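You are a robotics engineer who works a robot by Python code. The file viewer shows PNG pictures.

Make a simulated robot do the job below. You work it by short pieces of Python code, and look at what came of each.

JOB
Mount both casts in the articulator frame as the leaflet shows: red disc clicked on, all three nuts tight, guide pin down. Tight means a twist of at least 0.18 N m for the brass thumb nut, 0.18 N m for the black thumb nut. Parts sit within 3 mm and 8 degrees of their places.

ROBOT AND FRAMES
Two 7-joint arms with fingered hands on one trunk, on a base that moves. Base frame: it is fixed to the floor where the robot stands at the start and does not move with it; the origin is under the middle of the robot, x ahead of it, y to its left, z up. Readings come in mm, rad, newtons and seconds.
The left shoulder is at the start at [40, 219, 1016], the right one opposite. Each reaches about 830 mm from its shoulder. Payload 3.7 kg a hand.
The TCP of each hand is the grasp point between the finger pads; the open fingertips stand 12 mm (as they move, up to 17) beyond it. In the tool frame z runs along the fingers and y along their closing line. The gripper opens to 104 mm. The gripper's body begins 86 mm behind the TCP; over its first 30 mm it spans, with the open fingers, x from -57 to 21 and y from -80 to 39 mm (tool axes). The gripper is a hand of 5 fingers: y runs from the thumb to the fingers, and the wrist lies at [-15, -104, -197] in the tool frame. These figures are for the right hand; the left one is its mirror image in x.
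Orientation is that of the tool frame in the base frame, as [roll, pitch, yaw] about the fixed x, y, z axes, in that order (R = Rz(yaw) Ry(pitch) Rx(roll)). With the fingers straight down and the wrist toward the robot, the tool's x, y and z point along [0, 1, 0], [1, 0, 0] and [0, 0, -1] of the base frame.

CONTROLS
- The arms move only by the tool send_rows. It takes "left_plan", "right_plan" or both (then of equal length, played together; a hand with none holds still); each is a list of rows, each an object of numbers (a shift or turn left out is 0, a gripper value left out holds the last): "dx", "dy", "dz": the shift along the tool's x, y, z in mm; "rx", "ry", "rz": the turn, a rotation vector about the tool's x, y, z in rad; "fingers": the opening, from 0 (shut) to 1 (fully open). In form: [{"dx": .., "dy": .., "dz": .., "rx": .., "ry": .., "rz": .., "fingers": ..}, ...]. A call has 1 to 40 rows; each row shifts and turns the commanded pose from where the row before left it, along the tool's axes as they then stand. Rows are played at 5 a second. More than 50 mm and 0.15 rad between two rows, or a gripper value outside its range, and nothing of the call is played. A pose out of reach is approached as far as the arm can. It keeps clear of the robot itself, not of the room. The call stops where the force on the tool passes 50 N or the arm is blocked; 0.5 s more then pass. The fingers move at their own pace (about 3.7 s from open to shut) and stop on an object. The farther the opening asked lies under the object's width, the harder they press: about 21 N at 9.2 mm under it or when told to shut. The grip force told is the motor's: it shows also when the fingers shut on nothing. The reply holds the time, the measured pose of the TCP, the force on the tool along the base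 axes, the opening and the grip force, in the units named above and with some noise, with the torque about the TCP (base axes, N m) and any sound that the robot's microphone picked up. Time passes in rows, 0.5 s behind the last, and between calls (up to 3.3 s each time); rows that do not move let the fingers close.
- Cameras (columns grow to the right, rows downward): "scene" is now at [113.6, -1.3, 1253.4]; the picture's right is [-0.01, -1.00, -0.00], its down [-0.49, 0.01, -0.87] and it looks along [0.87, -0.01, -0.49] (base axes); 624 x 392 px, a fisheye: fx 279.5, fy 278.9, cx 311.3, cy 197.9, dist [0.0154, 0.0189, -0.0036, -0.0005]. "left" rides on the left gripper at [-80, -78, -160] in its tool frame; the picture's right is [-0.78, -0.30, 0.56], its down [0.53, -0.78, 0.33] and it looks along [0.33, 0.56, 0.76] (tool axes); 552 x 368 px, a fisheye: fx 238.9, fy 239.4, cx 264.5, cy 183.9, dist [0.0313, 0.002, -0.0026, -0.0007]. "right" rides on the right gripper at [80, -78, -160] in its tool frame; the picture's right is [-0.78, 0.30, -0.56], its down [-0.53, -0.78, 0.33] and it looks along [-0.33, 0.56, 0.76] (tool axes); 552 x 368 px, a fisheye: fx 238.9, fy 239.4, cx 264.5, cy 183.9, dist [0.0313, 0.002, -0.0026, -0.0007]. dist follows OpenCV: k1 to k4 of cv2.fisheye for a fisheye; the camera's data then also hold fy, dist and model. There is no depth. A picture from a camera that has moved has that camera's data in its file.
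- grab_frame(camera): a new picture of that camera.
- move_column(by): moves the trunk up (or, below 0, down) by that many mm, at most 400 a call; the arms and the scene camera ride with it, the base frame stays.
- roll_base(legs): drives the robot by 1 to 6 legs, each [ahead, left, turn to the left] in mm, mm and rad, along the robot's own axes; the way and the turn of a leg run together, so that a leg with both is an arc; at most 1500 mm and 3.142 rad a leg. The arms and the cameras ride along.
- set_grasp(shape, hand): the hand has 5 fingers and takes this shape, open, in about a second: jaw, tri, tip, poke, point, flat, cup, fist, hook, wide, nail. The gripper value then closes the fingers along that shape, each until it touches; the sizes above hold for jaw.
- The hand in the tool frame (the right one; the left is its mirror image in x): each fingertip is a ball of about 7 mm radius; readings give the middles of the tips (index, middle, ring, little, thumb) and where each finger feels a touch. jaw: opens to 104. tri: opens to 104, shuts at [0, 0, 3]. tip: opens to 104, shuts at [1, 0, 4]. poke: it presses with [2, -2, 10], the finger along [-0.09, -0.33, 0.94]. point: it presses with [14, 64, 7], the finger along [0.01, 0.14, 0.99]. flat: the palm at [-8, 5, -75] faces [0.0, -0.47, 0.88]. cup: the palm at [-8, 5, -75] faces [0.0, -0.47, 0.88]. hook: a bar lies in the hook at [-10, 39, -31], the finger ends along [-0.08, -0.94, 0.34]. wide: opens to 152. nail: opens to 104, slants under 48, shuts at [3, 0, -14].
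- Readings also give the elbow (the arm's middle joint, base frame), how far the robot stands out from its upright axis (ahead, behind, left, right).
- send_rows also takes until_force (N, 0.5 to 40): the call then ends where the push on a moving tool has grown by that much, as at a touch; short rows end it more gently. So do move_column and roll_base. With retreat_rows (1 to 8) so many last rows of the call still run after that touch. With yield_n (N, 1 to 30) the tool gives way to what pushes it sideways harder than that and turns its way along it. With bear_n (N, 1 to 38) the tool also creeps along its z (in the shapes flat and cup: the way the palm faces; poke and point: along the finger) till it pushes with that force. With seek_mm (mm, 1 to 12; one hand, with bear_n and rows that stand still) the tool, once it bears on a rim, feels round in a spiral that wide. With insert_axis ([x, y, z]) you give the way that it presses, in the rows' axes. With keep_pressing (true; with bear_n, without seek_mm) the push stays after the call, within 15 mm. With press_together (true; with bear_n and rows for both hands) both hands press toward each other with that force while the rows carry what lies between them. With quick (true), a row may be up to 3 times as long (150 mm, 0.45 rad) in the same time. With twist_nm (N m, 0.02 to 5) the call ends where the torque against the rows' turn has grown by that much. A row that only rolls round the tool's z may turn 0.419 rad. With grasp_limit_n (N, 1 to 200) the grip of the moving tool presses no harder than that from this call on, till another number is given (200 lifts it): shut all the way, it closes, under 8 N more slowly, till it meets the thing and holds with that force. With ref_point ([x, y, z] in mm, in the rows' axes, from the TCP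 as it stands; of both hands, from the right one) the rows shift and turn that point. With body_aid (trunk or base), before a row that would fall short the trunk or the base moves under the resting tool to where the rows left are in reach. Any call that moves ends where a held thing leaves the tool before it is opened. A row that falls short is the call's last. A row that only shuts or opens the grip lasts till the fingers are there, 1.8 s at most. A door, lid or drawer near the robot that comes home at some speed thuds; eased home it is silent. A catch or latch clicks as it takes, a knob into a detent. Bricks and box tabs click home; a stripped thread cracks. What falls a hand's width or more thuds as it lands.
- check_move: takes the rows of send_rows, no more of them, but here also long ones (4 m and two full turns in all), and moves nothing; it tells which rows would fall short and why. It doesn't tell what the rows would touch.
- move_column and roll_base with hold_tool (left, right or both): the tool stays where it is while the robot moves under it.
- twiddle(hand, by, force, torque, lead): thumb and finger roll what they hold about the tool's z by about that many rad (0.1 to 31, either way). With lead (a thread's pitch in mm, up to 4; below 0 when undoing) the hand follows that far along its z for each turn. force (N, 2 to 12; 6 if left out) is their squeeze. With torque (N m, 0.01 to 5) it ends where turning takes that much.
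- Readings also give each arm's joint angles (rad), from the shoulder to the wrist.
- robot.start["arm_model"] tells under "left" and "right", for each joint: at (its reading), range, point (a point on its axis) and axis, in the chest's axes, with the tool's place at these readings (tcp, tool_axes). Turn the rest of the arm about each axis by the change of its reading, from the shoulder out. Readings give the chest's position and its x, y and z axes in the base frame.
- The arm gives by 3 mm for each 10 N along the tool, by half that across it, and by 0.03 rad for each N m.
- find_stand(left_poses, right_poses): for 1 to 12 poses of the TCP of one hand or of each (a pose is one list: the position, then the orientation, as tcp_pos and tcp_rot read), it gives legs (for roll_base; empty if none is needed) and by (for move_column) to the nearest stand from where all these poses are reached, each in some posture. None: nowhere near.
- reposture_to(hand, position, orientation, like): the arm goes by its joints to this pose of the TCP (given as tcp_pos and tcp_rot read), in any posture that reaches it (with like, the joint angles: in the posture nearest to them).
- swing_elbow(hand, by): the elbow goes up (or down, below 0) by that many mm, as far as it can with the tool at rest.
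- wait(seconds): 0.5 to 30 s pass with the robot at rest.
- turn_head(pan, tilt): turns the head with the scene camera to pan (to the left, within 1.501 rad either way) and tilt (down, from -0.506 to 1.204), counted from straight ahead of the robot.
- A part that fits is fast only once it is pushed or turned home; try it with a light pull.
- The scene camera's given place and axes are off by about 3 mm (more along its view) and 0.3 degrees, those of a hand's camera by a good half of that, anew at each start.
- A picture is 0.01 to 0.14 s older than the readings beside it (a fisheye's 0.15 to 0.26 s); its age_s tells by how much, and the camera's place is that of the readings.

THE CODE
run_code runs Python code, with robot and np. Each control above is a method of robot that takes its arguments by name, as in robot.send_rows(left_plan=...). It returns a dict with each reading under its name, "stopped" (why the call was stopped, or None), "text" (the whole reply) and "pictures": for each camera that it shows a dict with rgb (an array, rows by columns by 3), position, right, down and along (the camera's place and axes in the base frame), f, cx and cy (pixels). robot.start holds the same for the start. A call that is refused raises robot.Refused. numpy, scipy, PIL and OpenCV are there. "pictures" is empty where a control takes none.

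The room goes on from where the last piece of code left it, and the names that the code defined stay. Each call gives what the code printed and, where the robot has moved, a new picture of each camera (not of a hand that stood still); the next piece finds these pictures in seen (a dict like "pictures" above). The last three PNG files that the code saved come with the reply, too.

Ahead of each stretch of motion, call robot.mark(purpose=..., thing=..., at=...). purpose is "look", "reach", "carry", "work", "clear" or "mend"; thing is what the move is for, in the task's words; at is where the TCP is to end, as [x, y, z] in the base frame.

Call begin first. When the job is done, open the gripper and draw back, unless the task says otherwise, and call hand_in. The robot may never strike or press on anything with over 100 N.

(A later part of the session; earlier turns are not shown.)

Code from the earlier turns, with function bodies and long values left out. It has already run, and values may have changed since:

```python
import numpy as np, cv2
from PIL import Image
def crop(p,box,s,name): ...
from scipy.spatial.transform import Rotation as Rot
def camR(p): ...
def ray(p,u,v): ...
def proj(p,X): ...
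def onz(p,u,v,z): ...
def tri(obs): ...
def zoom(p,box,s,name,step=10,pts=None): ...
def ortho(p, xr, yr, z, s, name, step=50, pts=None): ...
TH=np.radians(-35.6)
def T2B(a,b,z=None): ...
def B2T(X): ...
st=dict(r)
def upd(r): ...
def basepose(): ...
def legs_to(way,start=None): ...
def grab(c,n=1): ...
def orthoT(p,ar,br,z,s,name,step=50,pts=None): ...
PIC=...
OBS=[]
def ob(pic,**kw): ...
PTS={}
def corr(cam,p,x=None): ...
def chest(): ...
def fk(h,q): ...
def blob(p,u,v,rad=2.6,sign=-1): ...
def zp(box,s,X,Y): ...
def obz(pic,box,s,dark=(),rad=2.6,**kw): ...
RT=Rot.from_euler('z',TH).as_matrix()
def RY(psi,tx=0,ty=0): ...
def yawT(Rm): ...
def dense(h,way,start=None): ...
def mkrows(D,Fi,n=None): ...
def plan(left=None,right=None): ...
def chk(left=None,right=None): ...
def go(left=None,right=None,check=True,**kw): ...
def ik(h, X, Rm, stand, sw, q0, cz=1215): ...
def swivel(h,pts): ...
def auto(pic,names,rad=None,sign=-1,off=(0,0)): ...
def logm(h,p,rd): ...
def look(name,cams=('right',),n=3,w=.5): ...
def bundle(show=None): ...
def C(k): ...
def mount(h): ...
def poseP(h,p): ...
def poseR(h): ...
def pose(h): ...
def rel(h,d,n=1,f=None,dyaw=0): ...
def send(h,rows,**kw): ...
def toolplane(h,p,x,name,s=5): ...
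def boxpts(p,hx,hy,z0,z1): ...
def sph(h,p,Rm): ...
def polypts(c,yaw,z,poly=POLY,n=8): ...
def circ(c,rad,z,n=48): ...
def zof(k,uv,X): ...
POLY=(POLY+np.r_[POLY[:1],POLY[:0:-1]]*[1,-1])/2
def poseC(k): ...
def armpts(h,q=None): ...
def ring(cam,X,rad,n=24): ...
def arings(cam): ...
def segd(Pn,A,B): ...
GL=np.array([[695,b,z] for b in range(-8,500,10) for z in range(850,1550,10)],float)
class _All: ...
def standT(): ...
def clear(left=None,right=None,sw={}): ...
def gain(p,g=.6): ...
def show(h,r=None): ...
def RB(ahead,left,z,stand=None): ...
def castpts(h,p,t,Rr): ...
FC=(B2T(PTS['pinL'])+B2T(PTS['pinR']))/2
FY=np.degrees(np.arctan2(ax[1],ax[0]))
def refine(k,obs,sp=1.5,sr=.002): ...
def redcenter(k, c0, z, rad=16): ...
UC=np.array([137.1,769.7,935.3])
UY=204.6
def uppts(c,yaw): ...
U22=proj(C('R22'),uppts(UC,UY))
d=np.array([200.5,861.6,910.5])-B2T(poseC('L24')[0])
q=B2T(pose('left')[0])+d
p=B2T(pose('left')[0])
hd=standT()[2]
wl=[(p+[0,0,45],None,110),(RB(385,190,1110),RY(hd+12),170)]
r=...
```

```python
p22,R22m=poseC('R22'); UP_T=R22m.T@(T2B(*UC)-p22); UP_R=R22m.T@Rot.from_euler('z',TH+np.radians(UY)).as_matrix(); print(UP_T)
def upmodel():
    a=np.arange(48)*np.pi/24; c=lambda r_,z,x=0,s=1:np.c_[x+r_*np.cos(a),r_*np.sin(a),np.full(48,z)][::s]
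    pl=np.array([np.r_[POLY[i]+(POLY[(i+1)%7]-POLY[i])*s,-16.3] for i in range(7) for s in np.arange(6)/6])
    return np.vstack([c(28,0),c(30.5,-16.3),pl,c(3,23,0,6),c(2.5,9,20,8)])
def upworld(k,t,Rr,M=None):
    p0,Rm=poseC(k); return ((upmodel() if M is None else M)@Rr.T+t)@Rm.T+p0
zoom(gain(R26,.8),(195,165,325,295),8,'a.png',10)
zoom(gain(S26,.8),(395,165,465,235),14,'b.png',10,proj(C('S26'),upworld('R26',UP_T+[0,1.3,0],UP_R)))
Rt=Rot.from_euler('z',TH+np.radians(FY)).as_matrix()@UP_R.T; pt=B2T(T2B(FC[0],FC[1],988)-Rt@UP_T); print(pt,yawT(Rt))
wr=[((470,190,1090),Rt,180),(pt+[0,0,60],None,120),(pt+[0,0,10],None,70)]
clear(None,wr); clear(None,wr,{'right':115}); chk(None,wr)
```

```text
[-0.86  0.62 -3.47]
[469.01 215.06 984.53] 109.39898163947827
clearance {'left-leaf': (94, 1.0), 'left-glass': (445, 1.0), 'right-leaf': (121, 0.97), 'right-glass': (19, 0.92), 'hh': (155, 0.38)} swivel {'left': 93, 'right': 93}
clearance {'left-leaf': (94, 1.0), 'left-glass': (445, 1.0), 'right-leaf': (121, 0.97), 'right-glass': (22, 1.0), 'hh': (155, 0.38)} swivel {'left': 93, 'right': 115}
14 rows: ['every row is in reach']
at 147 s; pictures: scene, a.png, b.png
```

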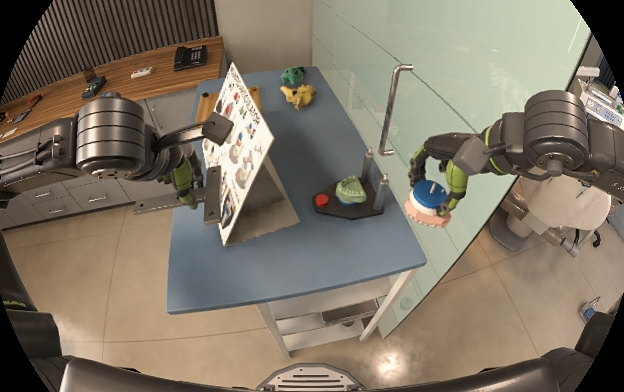

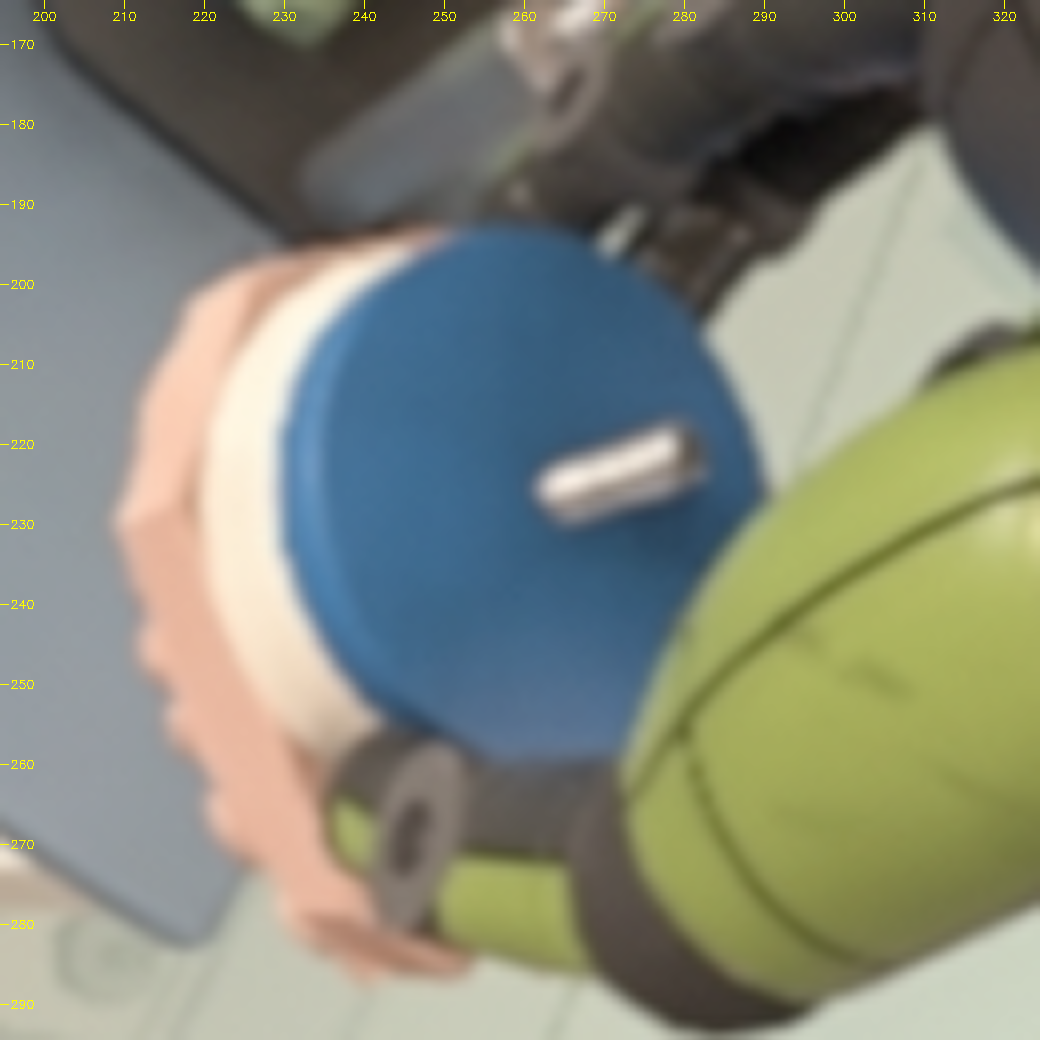

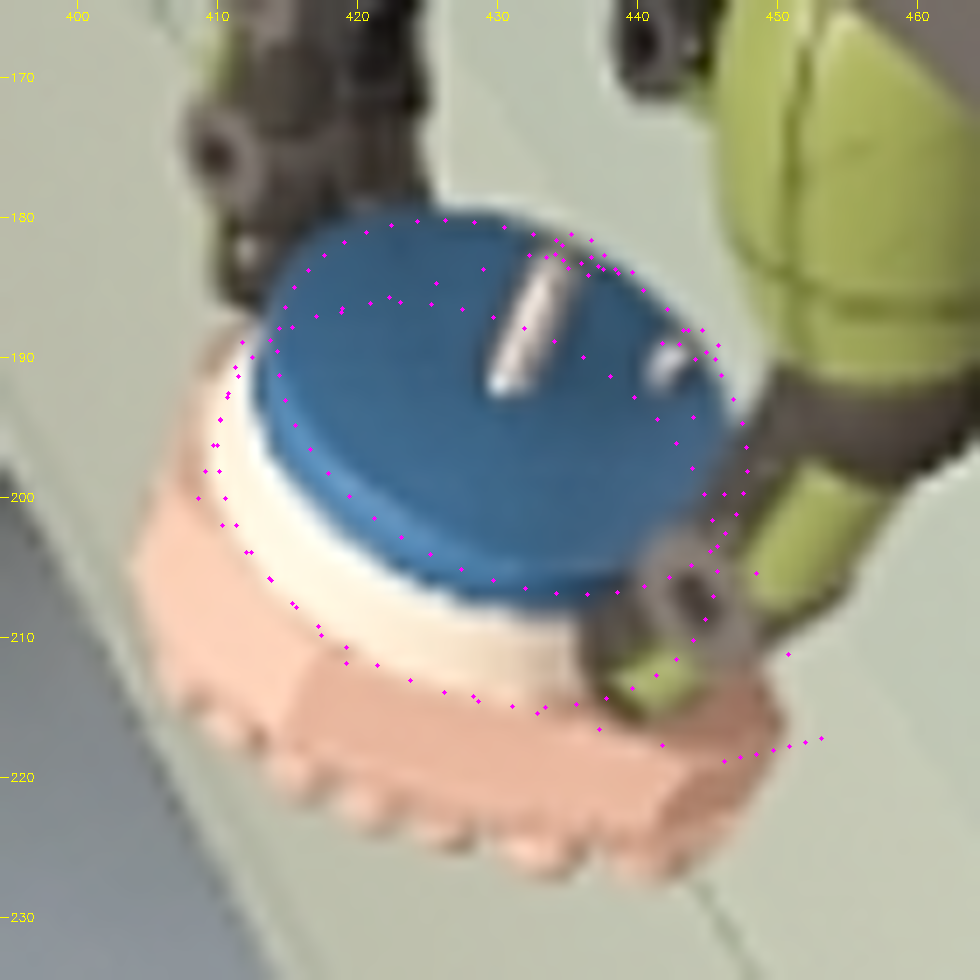

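```python
def orthoF(cam,o,Rf,xr,yr,z,s,step=10,pts=None):
    xs=np.arange(xr[1],xr[0],-1/s); ys=np.arange(yr[1],yr[0],-1/s); A,B=np.meshgrid(xs,ys,indexing='ij')
    X=np.stack([A,B,np.full(A.shape,z)],-1)@Rf.T+o; uv=proj(cam,X).astype(np.float32); im=cv2.remap(cam['rgb'],uv[...,0],uv[...,1],cv2.INTER_CUBIC)
    for x in range(int(np.ceil(xr[0]/step))*step,int(xr[1]),step):
        Y=int((xr[1]-x)*s); cv2.putText(im,str(x),(2,Y+4),0,.4,(255,255,0),1)
        for y in range(int(np.ceil(yr[0]/step))*step,int(yr[1]),step): cv2.circle(im,(int((yr[1]-y)*s),Y),1,(255,255,0),-1)
    for y in range(int(np.ceil(yr[0]/step))*step,int(yr[1]),step): cv2.putText(im,str(y),(int((yr[1]-y)*s)-10,12),0,.4,(255,255,0),1)
    if pts is not None:
        for q in np.atleast_2d(pts): cv2.circle(im,(int(round((yr[1]-q[1])*s)),int(round((xr[1]-q[0])*s))),1,(255,0,255),-1)
    return im
def Rzd(y): return Rot.from_euler('z',TH+np.radians(y)).as_matrix()
M=upmodel(); Mp=M[np.isclose(M[:,2],-16.3)]
p0,Rm=poseC('R26'); o26=p0+Rm@(UP_T+[0,1.3,0]); R26f=Rm@UP_R
ims=[orthoF(gain(C(k),.7),o,Rf,(-50,50),(-55,55),-16.3,6,10,Mp) for k,o,Rf in [('R22',T2B(*UC),Rzd(UY)),('R26',o26,R26f),('L9',T2B(*UC),Rzd(UY)),('L20',T2B(*UC),Rzd(UY))]]
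Image.fromarray(np.vstack([np.hstack(ims[:2]),np.hstack(ims[2:])])).save('a.png')
```

```text
at 147 s; pictures: a.png
```

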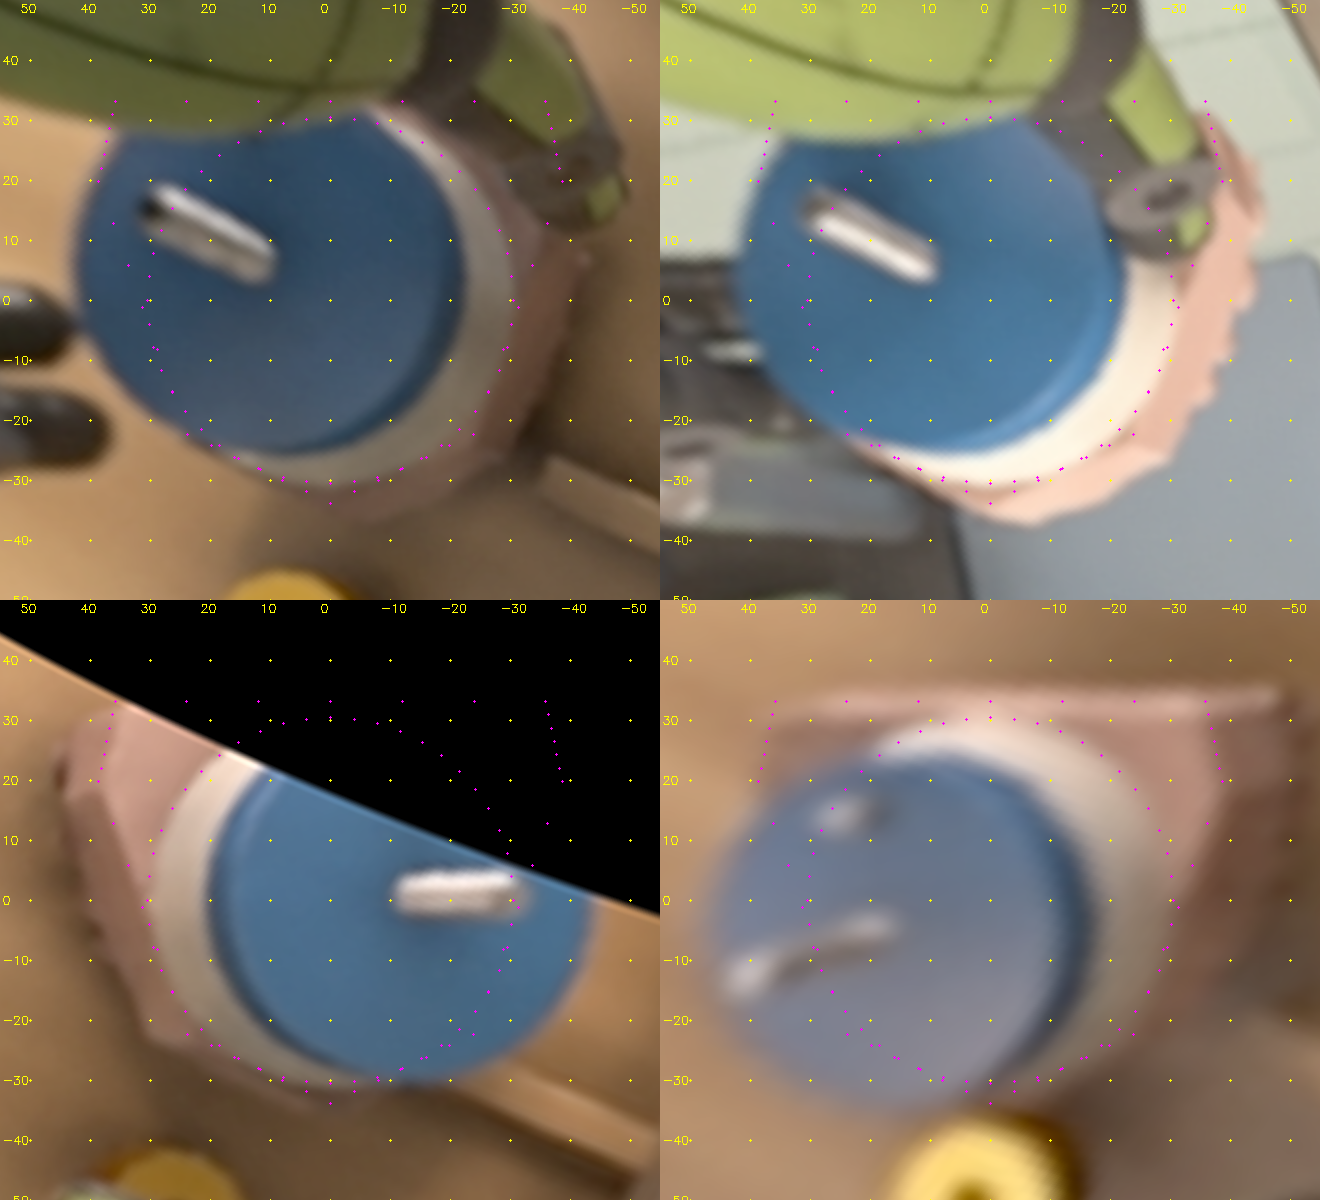

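```python
UP_T=UP_T+[0,1.2,0]
pt=B2T(T2B(FC[0],FC[1],988)-Rt@UP_T); print(pt)
wr=[((462,190,1090),Rt,180),(pt+[0,0,60],None,120),(pt+[0,0,9],None,70)]
r=go(None,wr); clear()
look('27',('right','left','scene'))
FPs=np.array([PTS[n] for n in('postL','postR','studL','studR','dtop')])
zoom(gain(R27,.8),(130,130,400,368),4,'a.png',10,proj(C('R27'),FPs))
zoom(gain(L27,.8),(405,5,525,140),8,'b.png',10,proj(C('L27'),FPs))
zoom(gain(S27,.8),(305,135,400,225),11,'c.png',10,proj(C('S27'),FPs))
```

```text
[469.41 213.93 984.53]
right T [466.07 214.01 993.67] read [467.18 213.08 993.7 ] yaw 109.20 tilt [-0.19 -0.  ] F [-0.7 -1.6 -2.3] M [-0.01 -0.01  0.01] open 46.0 grip 19.7 
   q [1.737, 0.635, -1.895, 1.642, -1.813, 0.763, -2.536] elbow [ 698. -106. 1257.]
   stopped: None t 150.6 {'right_touch': [[7.7, 28.9, 5.2], [-7.3, 29.0, 7.1], None, None, [-0.3, -26.2, 2.8]], "right joints allow a turn about the tool's z of": [2.618, -0.175], 'the right forearm leant on something, up to 19 N': ''}
clearance {'left-leaf': (95, 0.0), 'left-glass': (446, 0.0), 'right-leaf': (119, 1.0), 'right-glass': (19, 0.0), 'hh': (196, 1.0)} swivel {'left': 93, 'right': 105}
at 151 s; pictures: scene, right, a.png, b.png, c.png
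```

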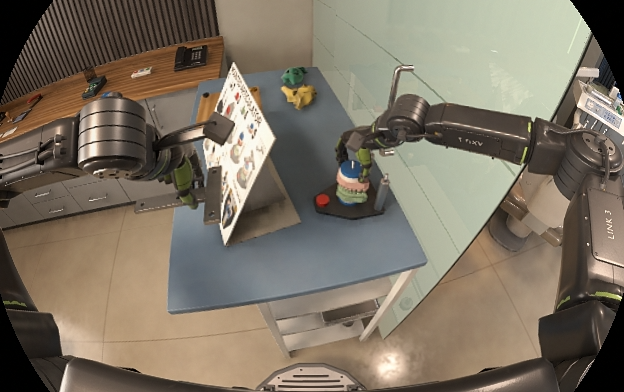

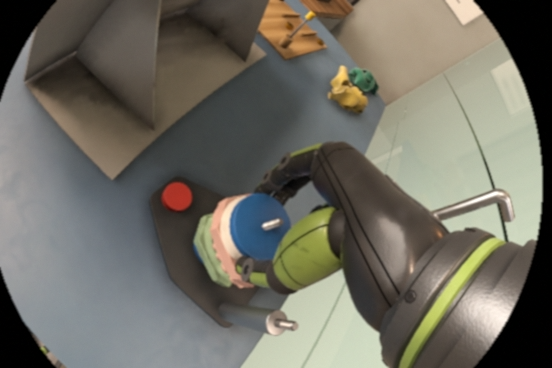

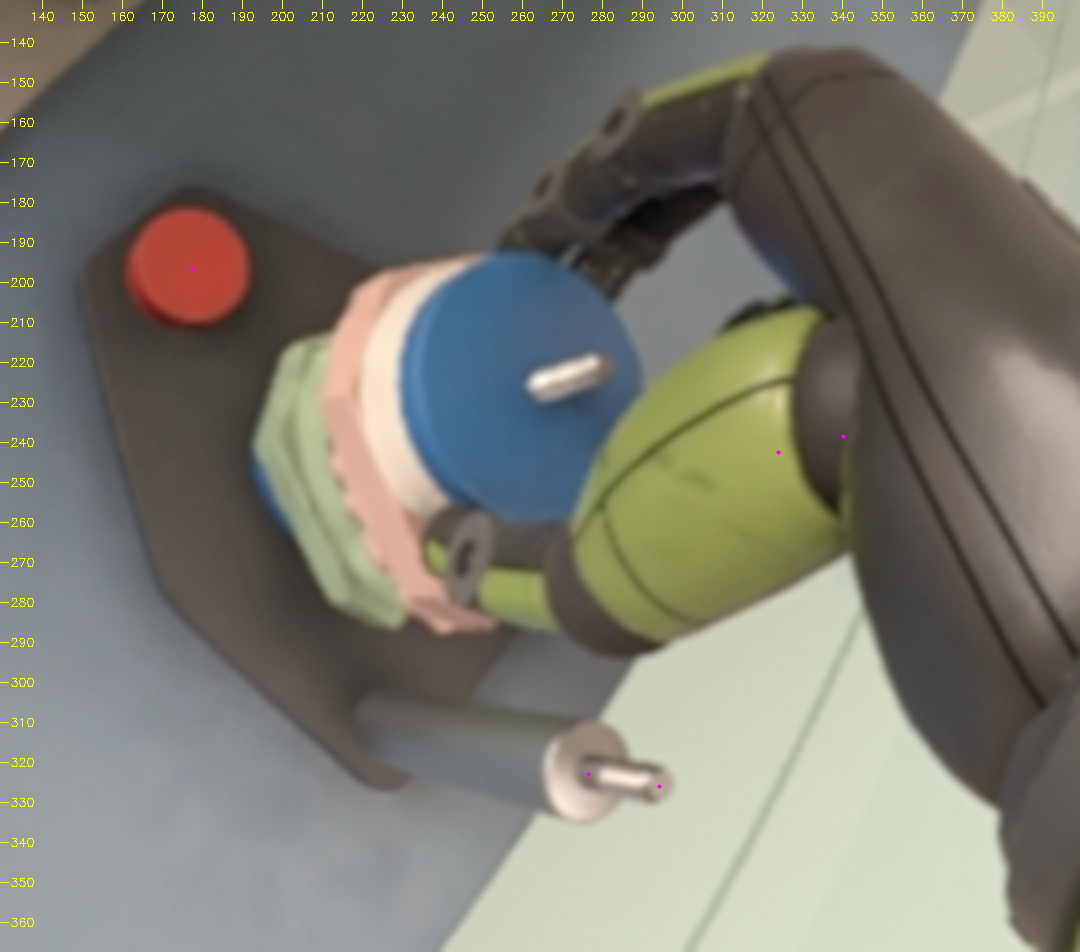

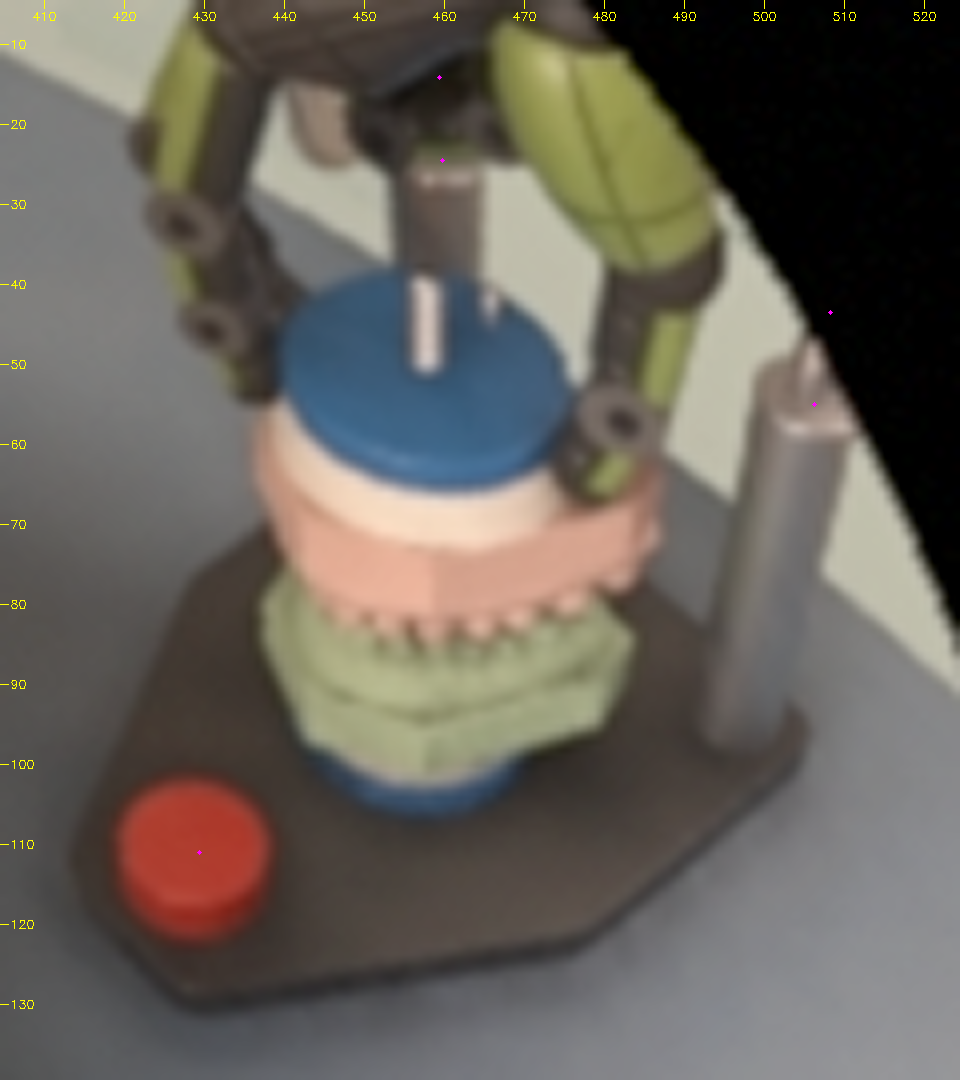

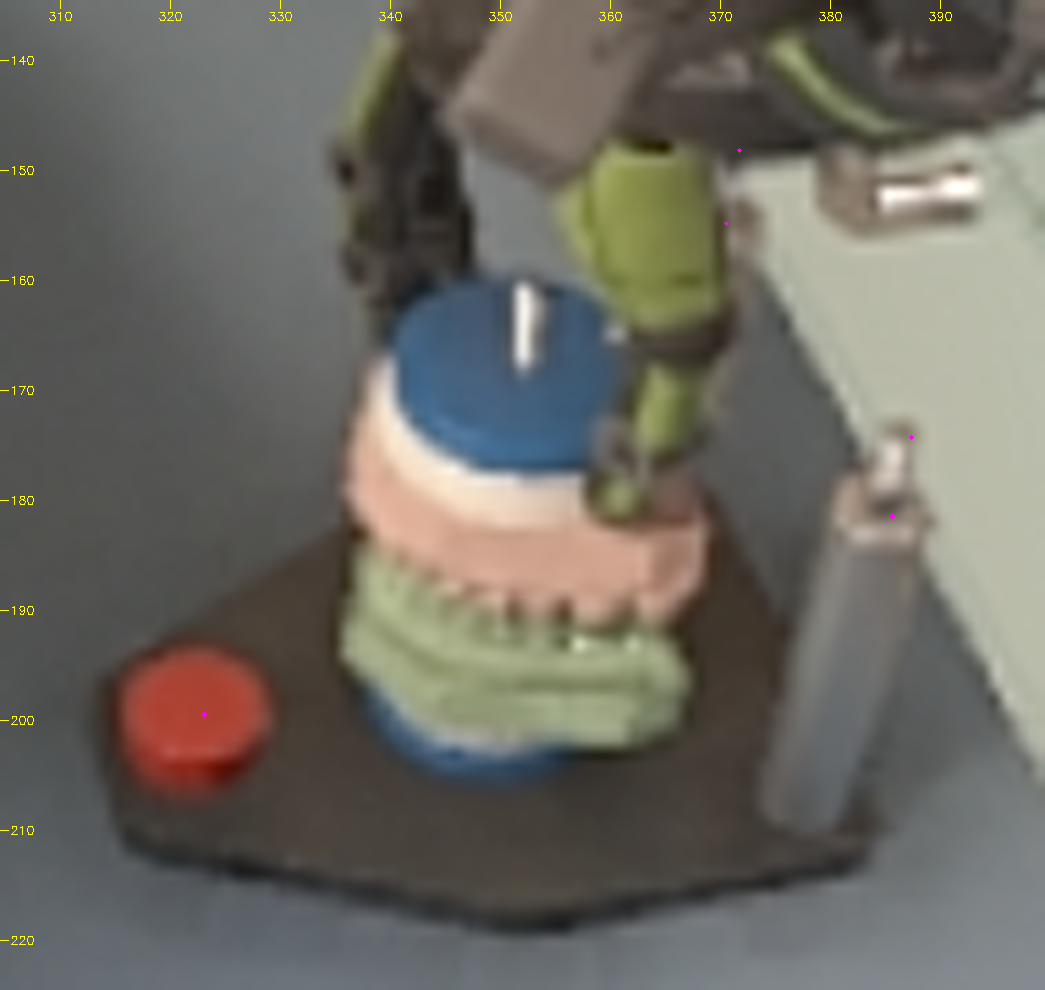

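```python
print(st['text'].split('head pan')[-1], [k for k in st if 'lean' in k])
robot.mark(purpose="mend",thing="pink upper cast",at=T2B(*pt).tolist())
r=upd(robot.swing_elbow(hand='right',by=100)); show('right',r); print(r['text'].split('head pan')[-1]); clear()
r=upd(robot.wait(seconds=.5)); print(r['text'].split('head pan')[-1]); show('right',r)
```

```text
, tilt: [-0.002, 0.848] ['the right forearm leant on something, up to 19 N', 'the right forearm leant on something, up to 11 N']
right T [467.55 211.81 990.1 ] read [466.84 211.49 991.2 ] yaw 109.36 tilt [ 0.03 -0.17] F [ 0.   0.  -2.1] M [ 0.    0.   -0.01] open 46.0 grip 20.2 
   q [1.751, 0.63, -1.925, 1.646, -1.806, 0.745, -2.529] elbow [ 695. -106. 1261.]
   stopped: stopped (right hand): the arm was blocked (forearm on something outside); the commanded pose is now the measured one t 151.9 {'right_touch': [[6.5, 28.9, 4.5], [-7.0, 28.8, 6.1], None, None, [-0.1, -26.3, 2.7]], 'right hand out of reach, approached as far as the arm can': 'row 1', 'the right forearm leant on something, up to 34 N': '', 'stops so far': 1}
, tilt: [-0.002, 0.848]
stops so far: 1
stopped (right hand): the arm was blocked (forearm on something outside); the commanded pose is now the measured one
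clearance {'left-leaf': (95, 1.0), 'left-glass': (446, 1.0), 'right-leaf': (120, 0.0), 'right-glass': (20, 1.0), 'hh': (197, 0.0)} swivel {'left': 93, 'right': 106}
, tilt: [-0.002, 0.848]
stops so far: 1
right T [467.44 211.73 989.98] read [466.82 211.35 991.  ] yaw 109.38 tilt [ 0.04 -0.17] F [ 0.85  0.36 -1.8 ] M [-0.01  0.03  0.03] open 46.0 grip 19.9 
   q [1.751, 0.63, -1.925, 1.646, -1.806, 0.745, -2.529] elbow [ 695. -106. 1261.]
   stopped: None t 152.4 {'right_mean force': [-0.43, -0.03, -1.67], 'right_touch': [[7.0, 29.0, 5.3], [-6.4, 28.1, 5.7], None, None, [0.4, -25.9, 2.7]], 'the right forearm leant on something, up to 9 N': '', 'stops so far': 1}
at 152 s; pictures: scene, right
```

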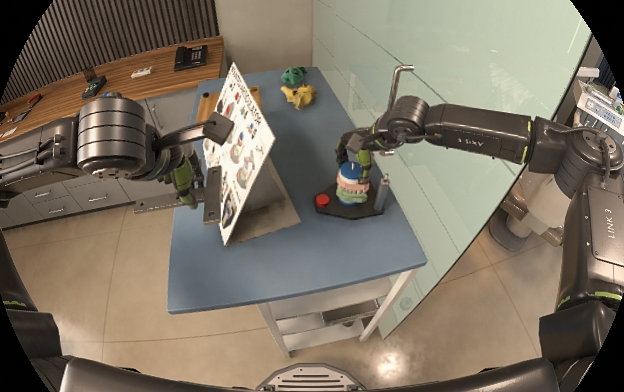

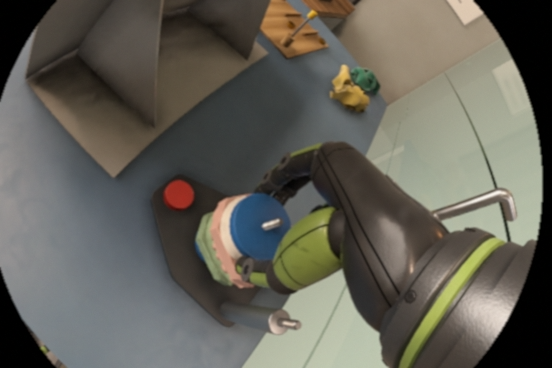

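```python
r=upd(robot.roll_base(legs=[[-40,20,0]],hold_tool='right')); show('right',r); print(standT()); clear()
r=upd(robot.wait(seconds=.5)); show('right',r)
```

```text
right T [469.39 212.78 990.45] read [468.79 213.74 990.5 ] yaw 109.35 tilt [0.04 0.07] F [-0.29  0.41 -1.5 ] M [-0.01 -0.03  0.01] open 46.0 grip 19.4 
   q [1.714, 0.604, -1.89, 1.463, -1.665, 0.733, -2.749] elbow [ 663. -130. 1252.]
   stopped: None t 154.4 {'right_touch': [[7.0, 29.3, 4.4], [-7.1, 28.9, 5.0], None, None, [0.2, -25.8, 3.6]], 'the right forearm leant on something, up to 15 N': '', 'stops so far': 1}
(np.float64(221.13241050213503), np.float64(-347.5261098471815), np.float64(77.36862326503702))
clearance {'left-leaf': (127, 0.0), 'left-glass': (472, 0.0), 'right-leaf': (122, 0.0), 'right-glass': (53, 0.0), 'hh': (234, 0.0)} swivel {'left': 93, 'right': 105}
right T [468.54 212.53 990.22] read [469.08 214.2  990.1 ] yaw 109.25 tilt [0.09 0.04] F [ 0.8   0.08 -1.6 ] M [-0.03  0.02 -0.01] open 46.0 grip 19.2 
   q [1.714, 0.604, -1.89, 1.463, -1.665, 0.733, -2.749] elbow [ 664. -132. 1250.]
   stopped: None t 155.0 {'right_mean force': [0.22, -0.07, -1.56], 'right_touch': [[6.7, 29.3, 5.7], [-7.6, 28.7, 5.8], None, None, [0.4, -27.0, 4.0]], 'stops so far': 1}
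at 155 s; pictures: scene, right, left
```

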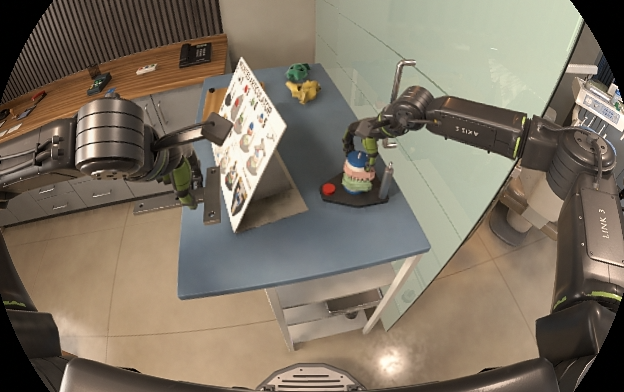

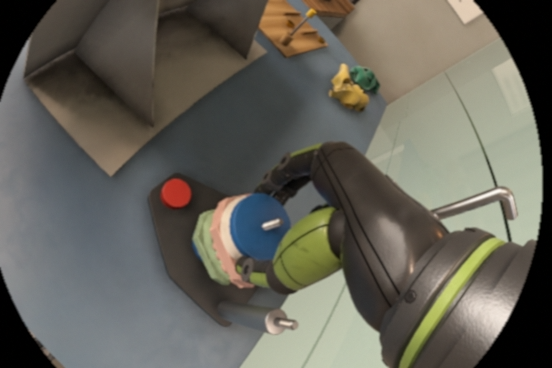

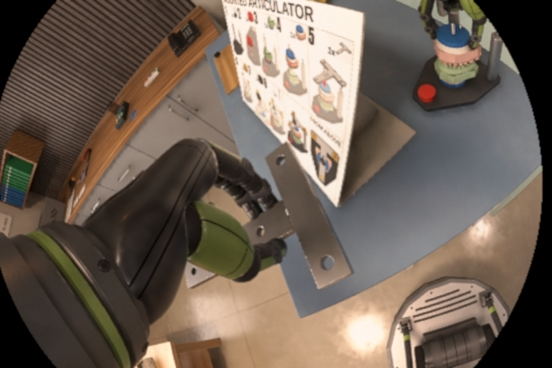

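```python
GL=GL+[-17,-15,0]
robot.mark(purpose="carry",thing="pink upper cast",at=T2B(*pt).tolist())
look('28',('right','left','scene'),w=0)
refine('R27',[(PTS['dtop'],redcenter('R27',B2T(PTS['dtop']),905.3)),(PTS['postR'],zp((130,130),4,586,772))])
refine('L27',[(PTS['dtop'],redcenter('L27',B2T(PTS['dtop']),905.3)),(PTS['postR'],zp((405,5),8,806,394))])
refine('S27',[(PTS['dtop'],redcenter('S27',B2T(PTS['dtop']),905.3)),(PTS['postR'],zp((305,135),11,881,506))])
zoom(gain(L27,.8),(425,25,495,110),13,'b.png',10,proj(C('L27'),upworld('R27',UP_T,UP_R)))
zoom(gain(S27,.8),(330,150,375,210),18,'c.png',10,proj(C('S27'),upworld('R27',UP_T,UP_R)))
zoom(gain(R28,.8),(145,170,305,340),6,'a.png',10,proj(C('R28'),np.vstack([FPs,upworld('R28',UP_T,UP_R)])))
```

```text
disc [398.66 216.88] r 16.16663938134731
R27 shift [ 0.69 -0.04 -0.24] res [[-0.2, 0.2], [0.1, -0.1]]
disc [399.78 217.82] r 16.129695735876872
L27 shift [-0.02 -1.31 -0.56] res [[-0.1, -0.1], [0.2, 0.2]]
disc [398.71 217.7 ] r 15.772496537559078
S27 shift [ 0.65 -1.21 -0.25] res [[-0.2, -0.2], [0.3, 0.2]]
at 155 s; pictures: b.png, c.png, a.png
```

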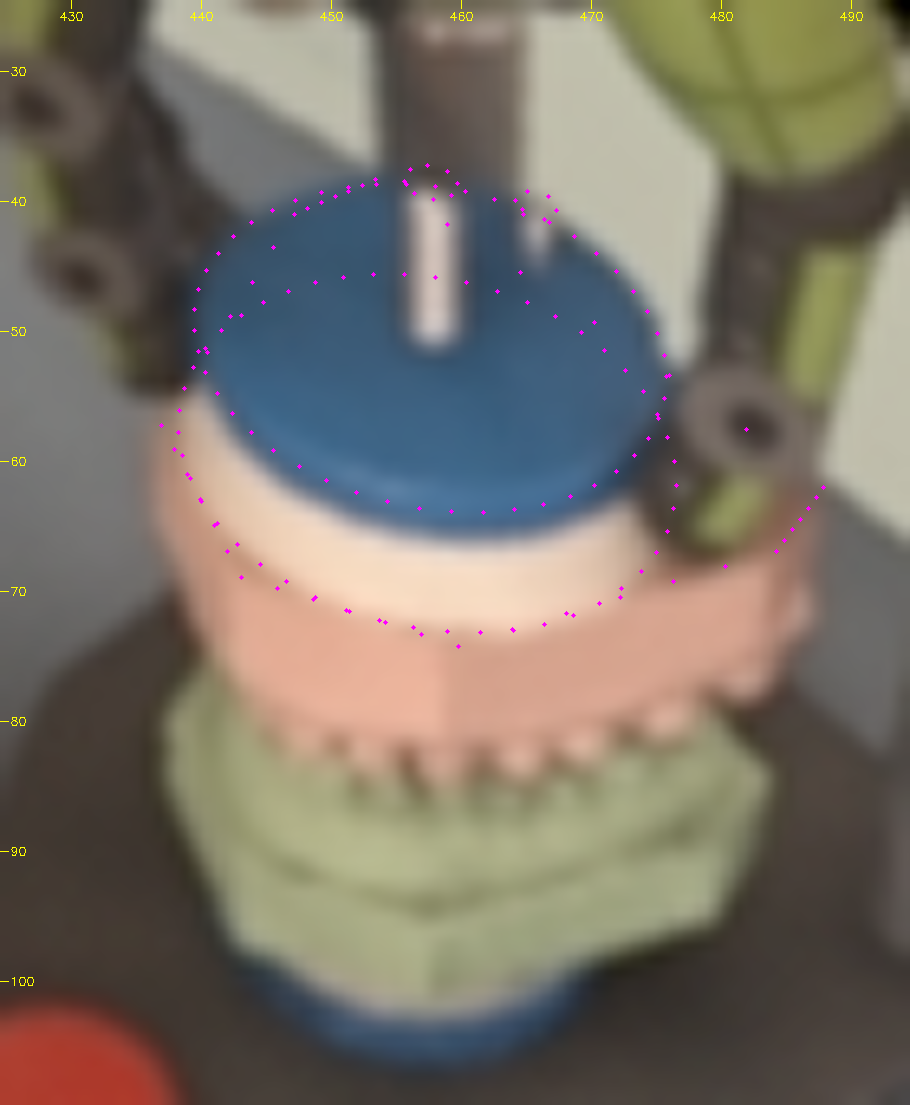

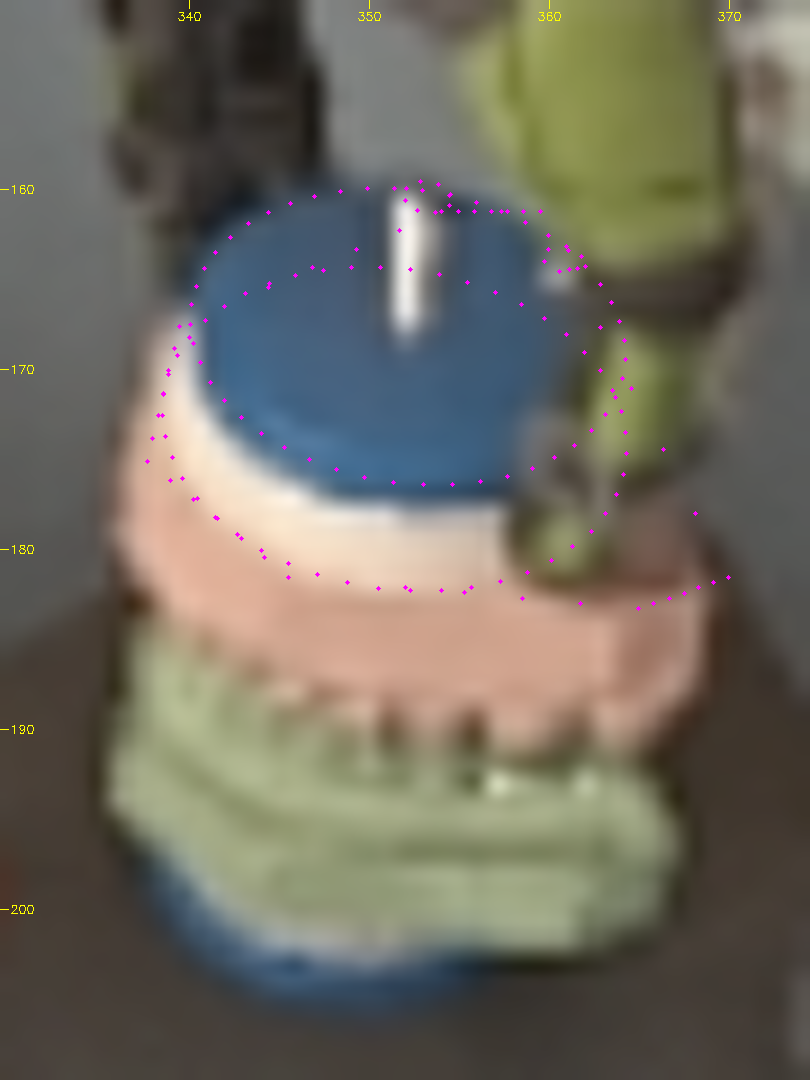

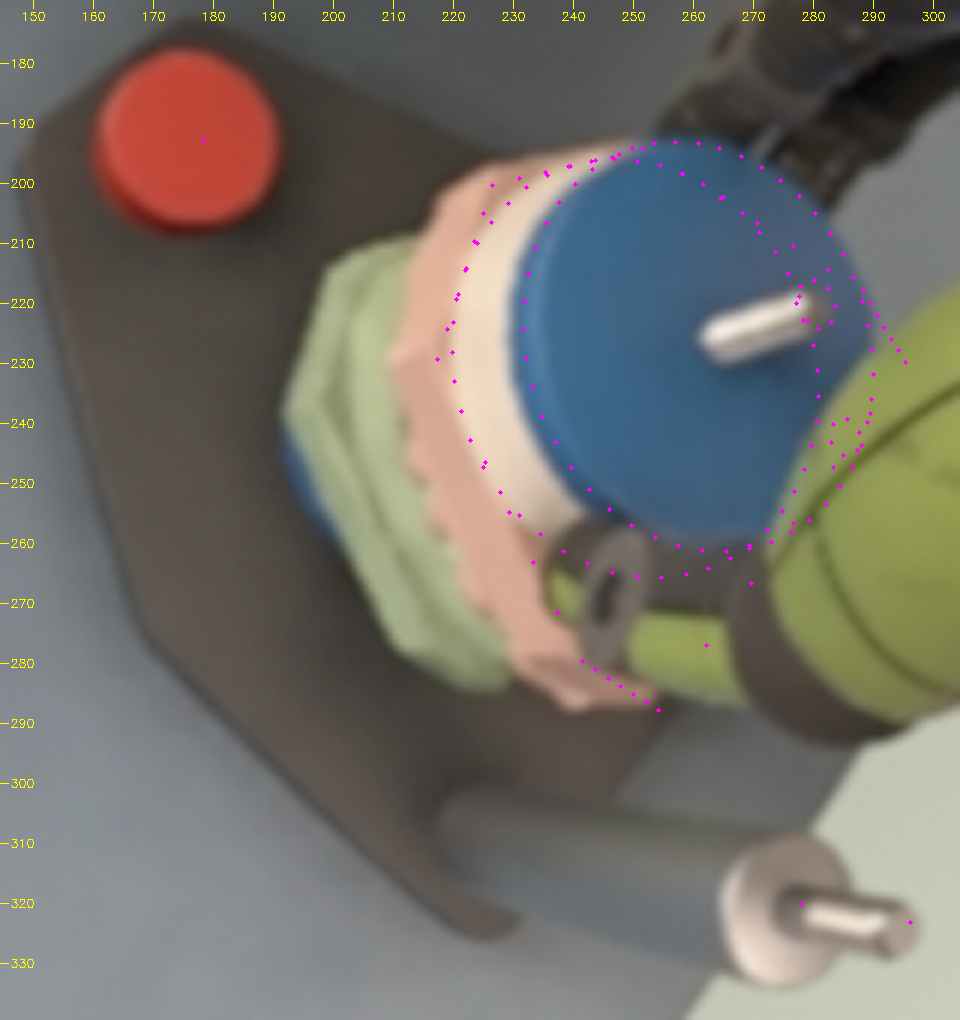

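```python
refine('R28',[(PTS['dtop'],redcenter('R28',B2T(PTS['dtop']),905.3)),(PTS['postR'],zp((145,170),6,786,911))])
def upnow(k):
    p0,Rm=poseC(k); c=B2T(p0+Rm@UP_T); print('upper',c,np.degrees(Rot.from_matrix(RT.T@Rm@UP_R).as_rotvec()),'target',FC[:2],(B2T(PTS['postL'])+B2T(PTS['postR']))/2-[62,0,0]); return c
c=upnow('R28'); d=np.r_[FC[:2]-c[:2],-1]
r=send('right',rel('right',d,3))
look('29',('right','left','scene'))
def track(k0,k1,uv,w=14,rng=14):
    # template match with subpixel ECC
    a=cv2.cvtColor(PIC[k0][1]['rgb'],cv2.COLOR_RGB2GRAY).astype(np.float32); b=cv2.cvtColor(PIC[k1][1]['rgb'],cv2.COLOR_RGB2GRAY).astype(np.float32)
    t=cv2.getRectSubPix(a,(2*w+1,2*w+1),tuple(map(float,uv))); s=cv2.getRectSubPix(b,(2*(w+rng)+1,)*2,tuple(map(float,uv)))
    m=cv2.matchTemplate(s,t,cv2.TM_CCOEFF_NORMED); y,x=np.unravel_index(m.argmax(),m.shape)
    W=np.array([[1,0,x],[0,1,y]],np.float32); cc,W=cv2.findTransformECC(t,s,W,cv2.MOTION_TRANSLATION)
    return (uv[0]+W[0,2]-rng,uv[1]+W[1,2]-rng)
u29=track('R28','R29',zp((145,170),6,786,911))
refine('R29',[(PTS['dtop'],redcenter('R29',B2T(PTS['dtop']),905.3)),(PTS['postR'],u29)]); c=upnow('R29')
```

```text
disc [397.92 215.01] r 16.209512459235757
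R28 shift [ 1.32  1.78 -0.13] res [[-0.2, 0.3], [0.2, -0.2]]
upper [470.09 216.28 993.53] [-0.13 -0.16 -0.09] target [469.62 215.93] [469.56 216.01 988.45]
right T [468.69 212.18 988.31] read [467.27 212.78 990.7 ] yaw 109.29 tilt [ 0.15 -0.  ] F [ 0.89  0.64 -1.4 ] M [0.   0.03 0.01] open 46.0 grip 19.6 
   q [1.714, 0.604, -1.892, 1.464, -1.669, 0.733, -2.745] elbow [ 664. -131. 1252.]
   stopped: None t 155.7 {'right_touch': [[6.8, 29.4, 4.9], [-6.4, 29.5, 7.0], None, None, [-0.4, -26.0, 2.9]], "right joints allow a turn about the tool's z of": [2.269, 0.0], 'stops so far': 1}
disc [399.11 214.84] r 16.15108783771586
R29 shift [0.43 1.31 0.94] res [[-0.2, 0.1], [0.2, -0.1]]
upper [469.46 215.57 992.57] [-0.17 -0.18 -0.07] target [469.62 215.93] [469.56 216.01 988.45]
at 156 s; pictures: scene
```

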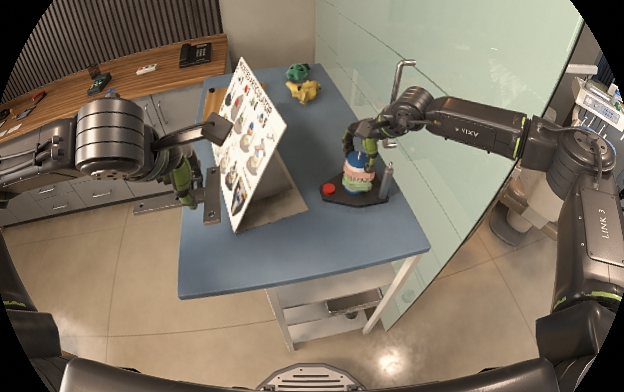

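```python
r=send('right',rel('right',[0,.4,-11],9),until_force=4)
look('30',('right','left','scene'))
u30=track('R29','R30',u29)
refine('R30',[(PTS['dtop'],redcenter('R30',B2T(PTS['dtop']),905.3)),(PTS['postR'],u30)]); c=upnow('R30')
zoom(gain(R30,.8),(145,170,305,340),6,'a.png',10,proj(C('R30'),np.vstack([FPs,upworld('R30',UP_T,UP_R)])))
zoom(gain(L30,.8),(405,5,525,120),8,'b.png',10)
print(st['right_mean force'])
```

```text
right T [468.68 214.   983.03] read [468.56 213.21 982.8 ] yaw 109.24 tilt [-0.09  0.07] F [-0.05  0.58  0.9 ] M [0.11 0.02 0.02] open 46.0 grip 19.5 
   q [1.702, 0.602, -1.894, 1.463, -1.681, 0.721, -2.738] elbow [ 664. -129. 1248.]
   stopped: stopped in row 9 (right hand): the force on the tool changed by as much as was asked; the commanded pose now lies on the row's line, as far along as the tool got t 158.6 {'right_touch': [[7.2, 28.7, 5.3], [-6.5, 30.3, 6.6], None, None, [0.5, -26.1, 3.0]], "right joints allow a turn about the tool's z of": [2.269, 0.0], 'stops so far': 1}
disc [399.06 216.58] r 16.27459726360281
R30 shift [0.47 0.02 0.68] res [[-0.3, 0.2], [0.2, -0.1]]
upper [469.38 215.88 987.07] [ 0.05 -0.05 -0.07] target [469.62 215.93] [469.56 216.01 988.45]
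[0.67, 0.52, -0.03]
at 159 s; pictures: scene, right, a.png, b.png
```

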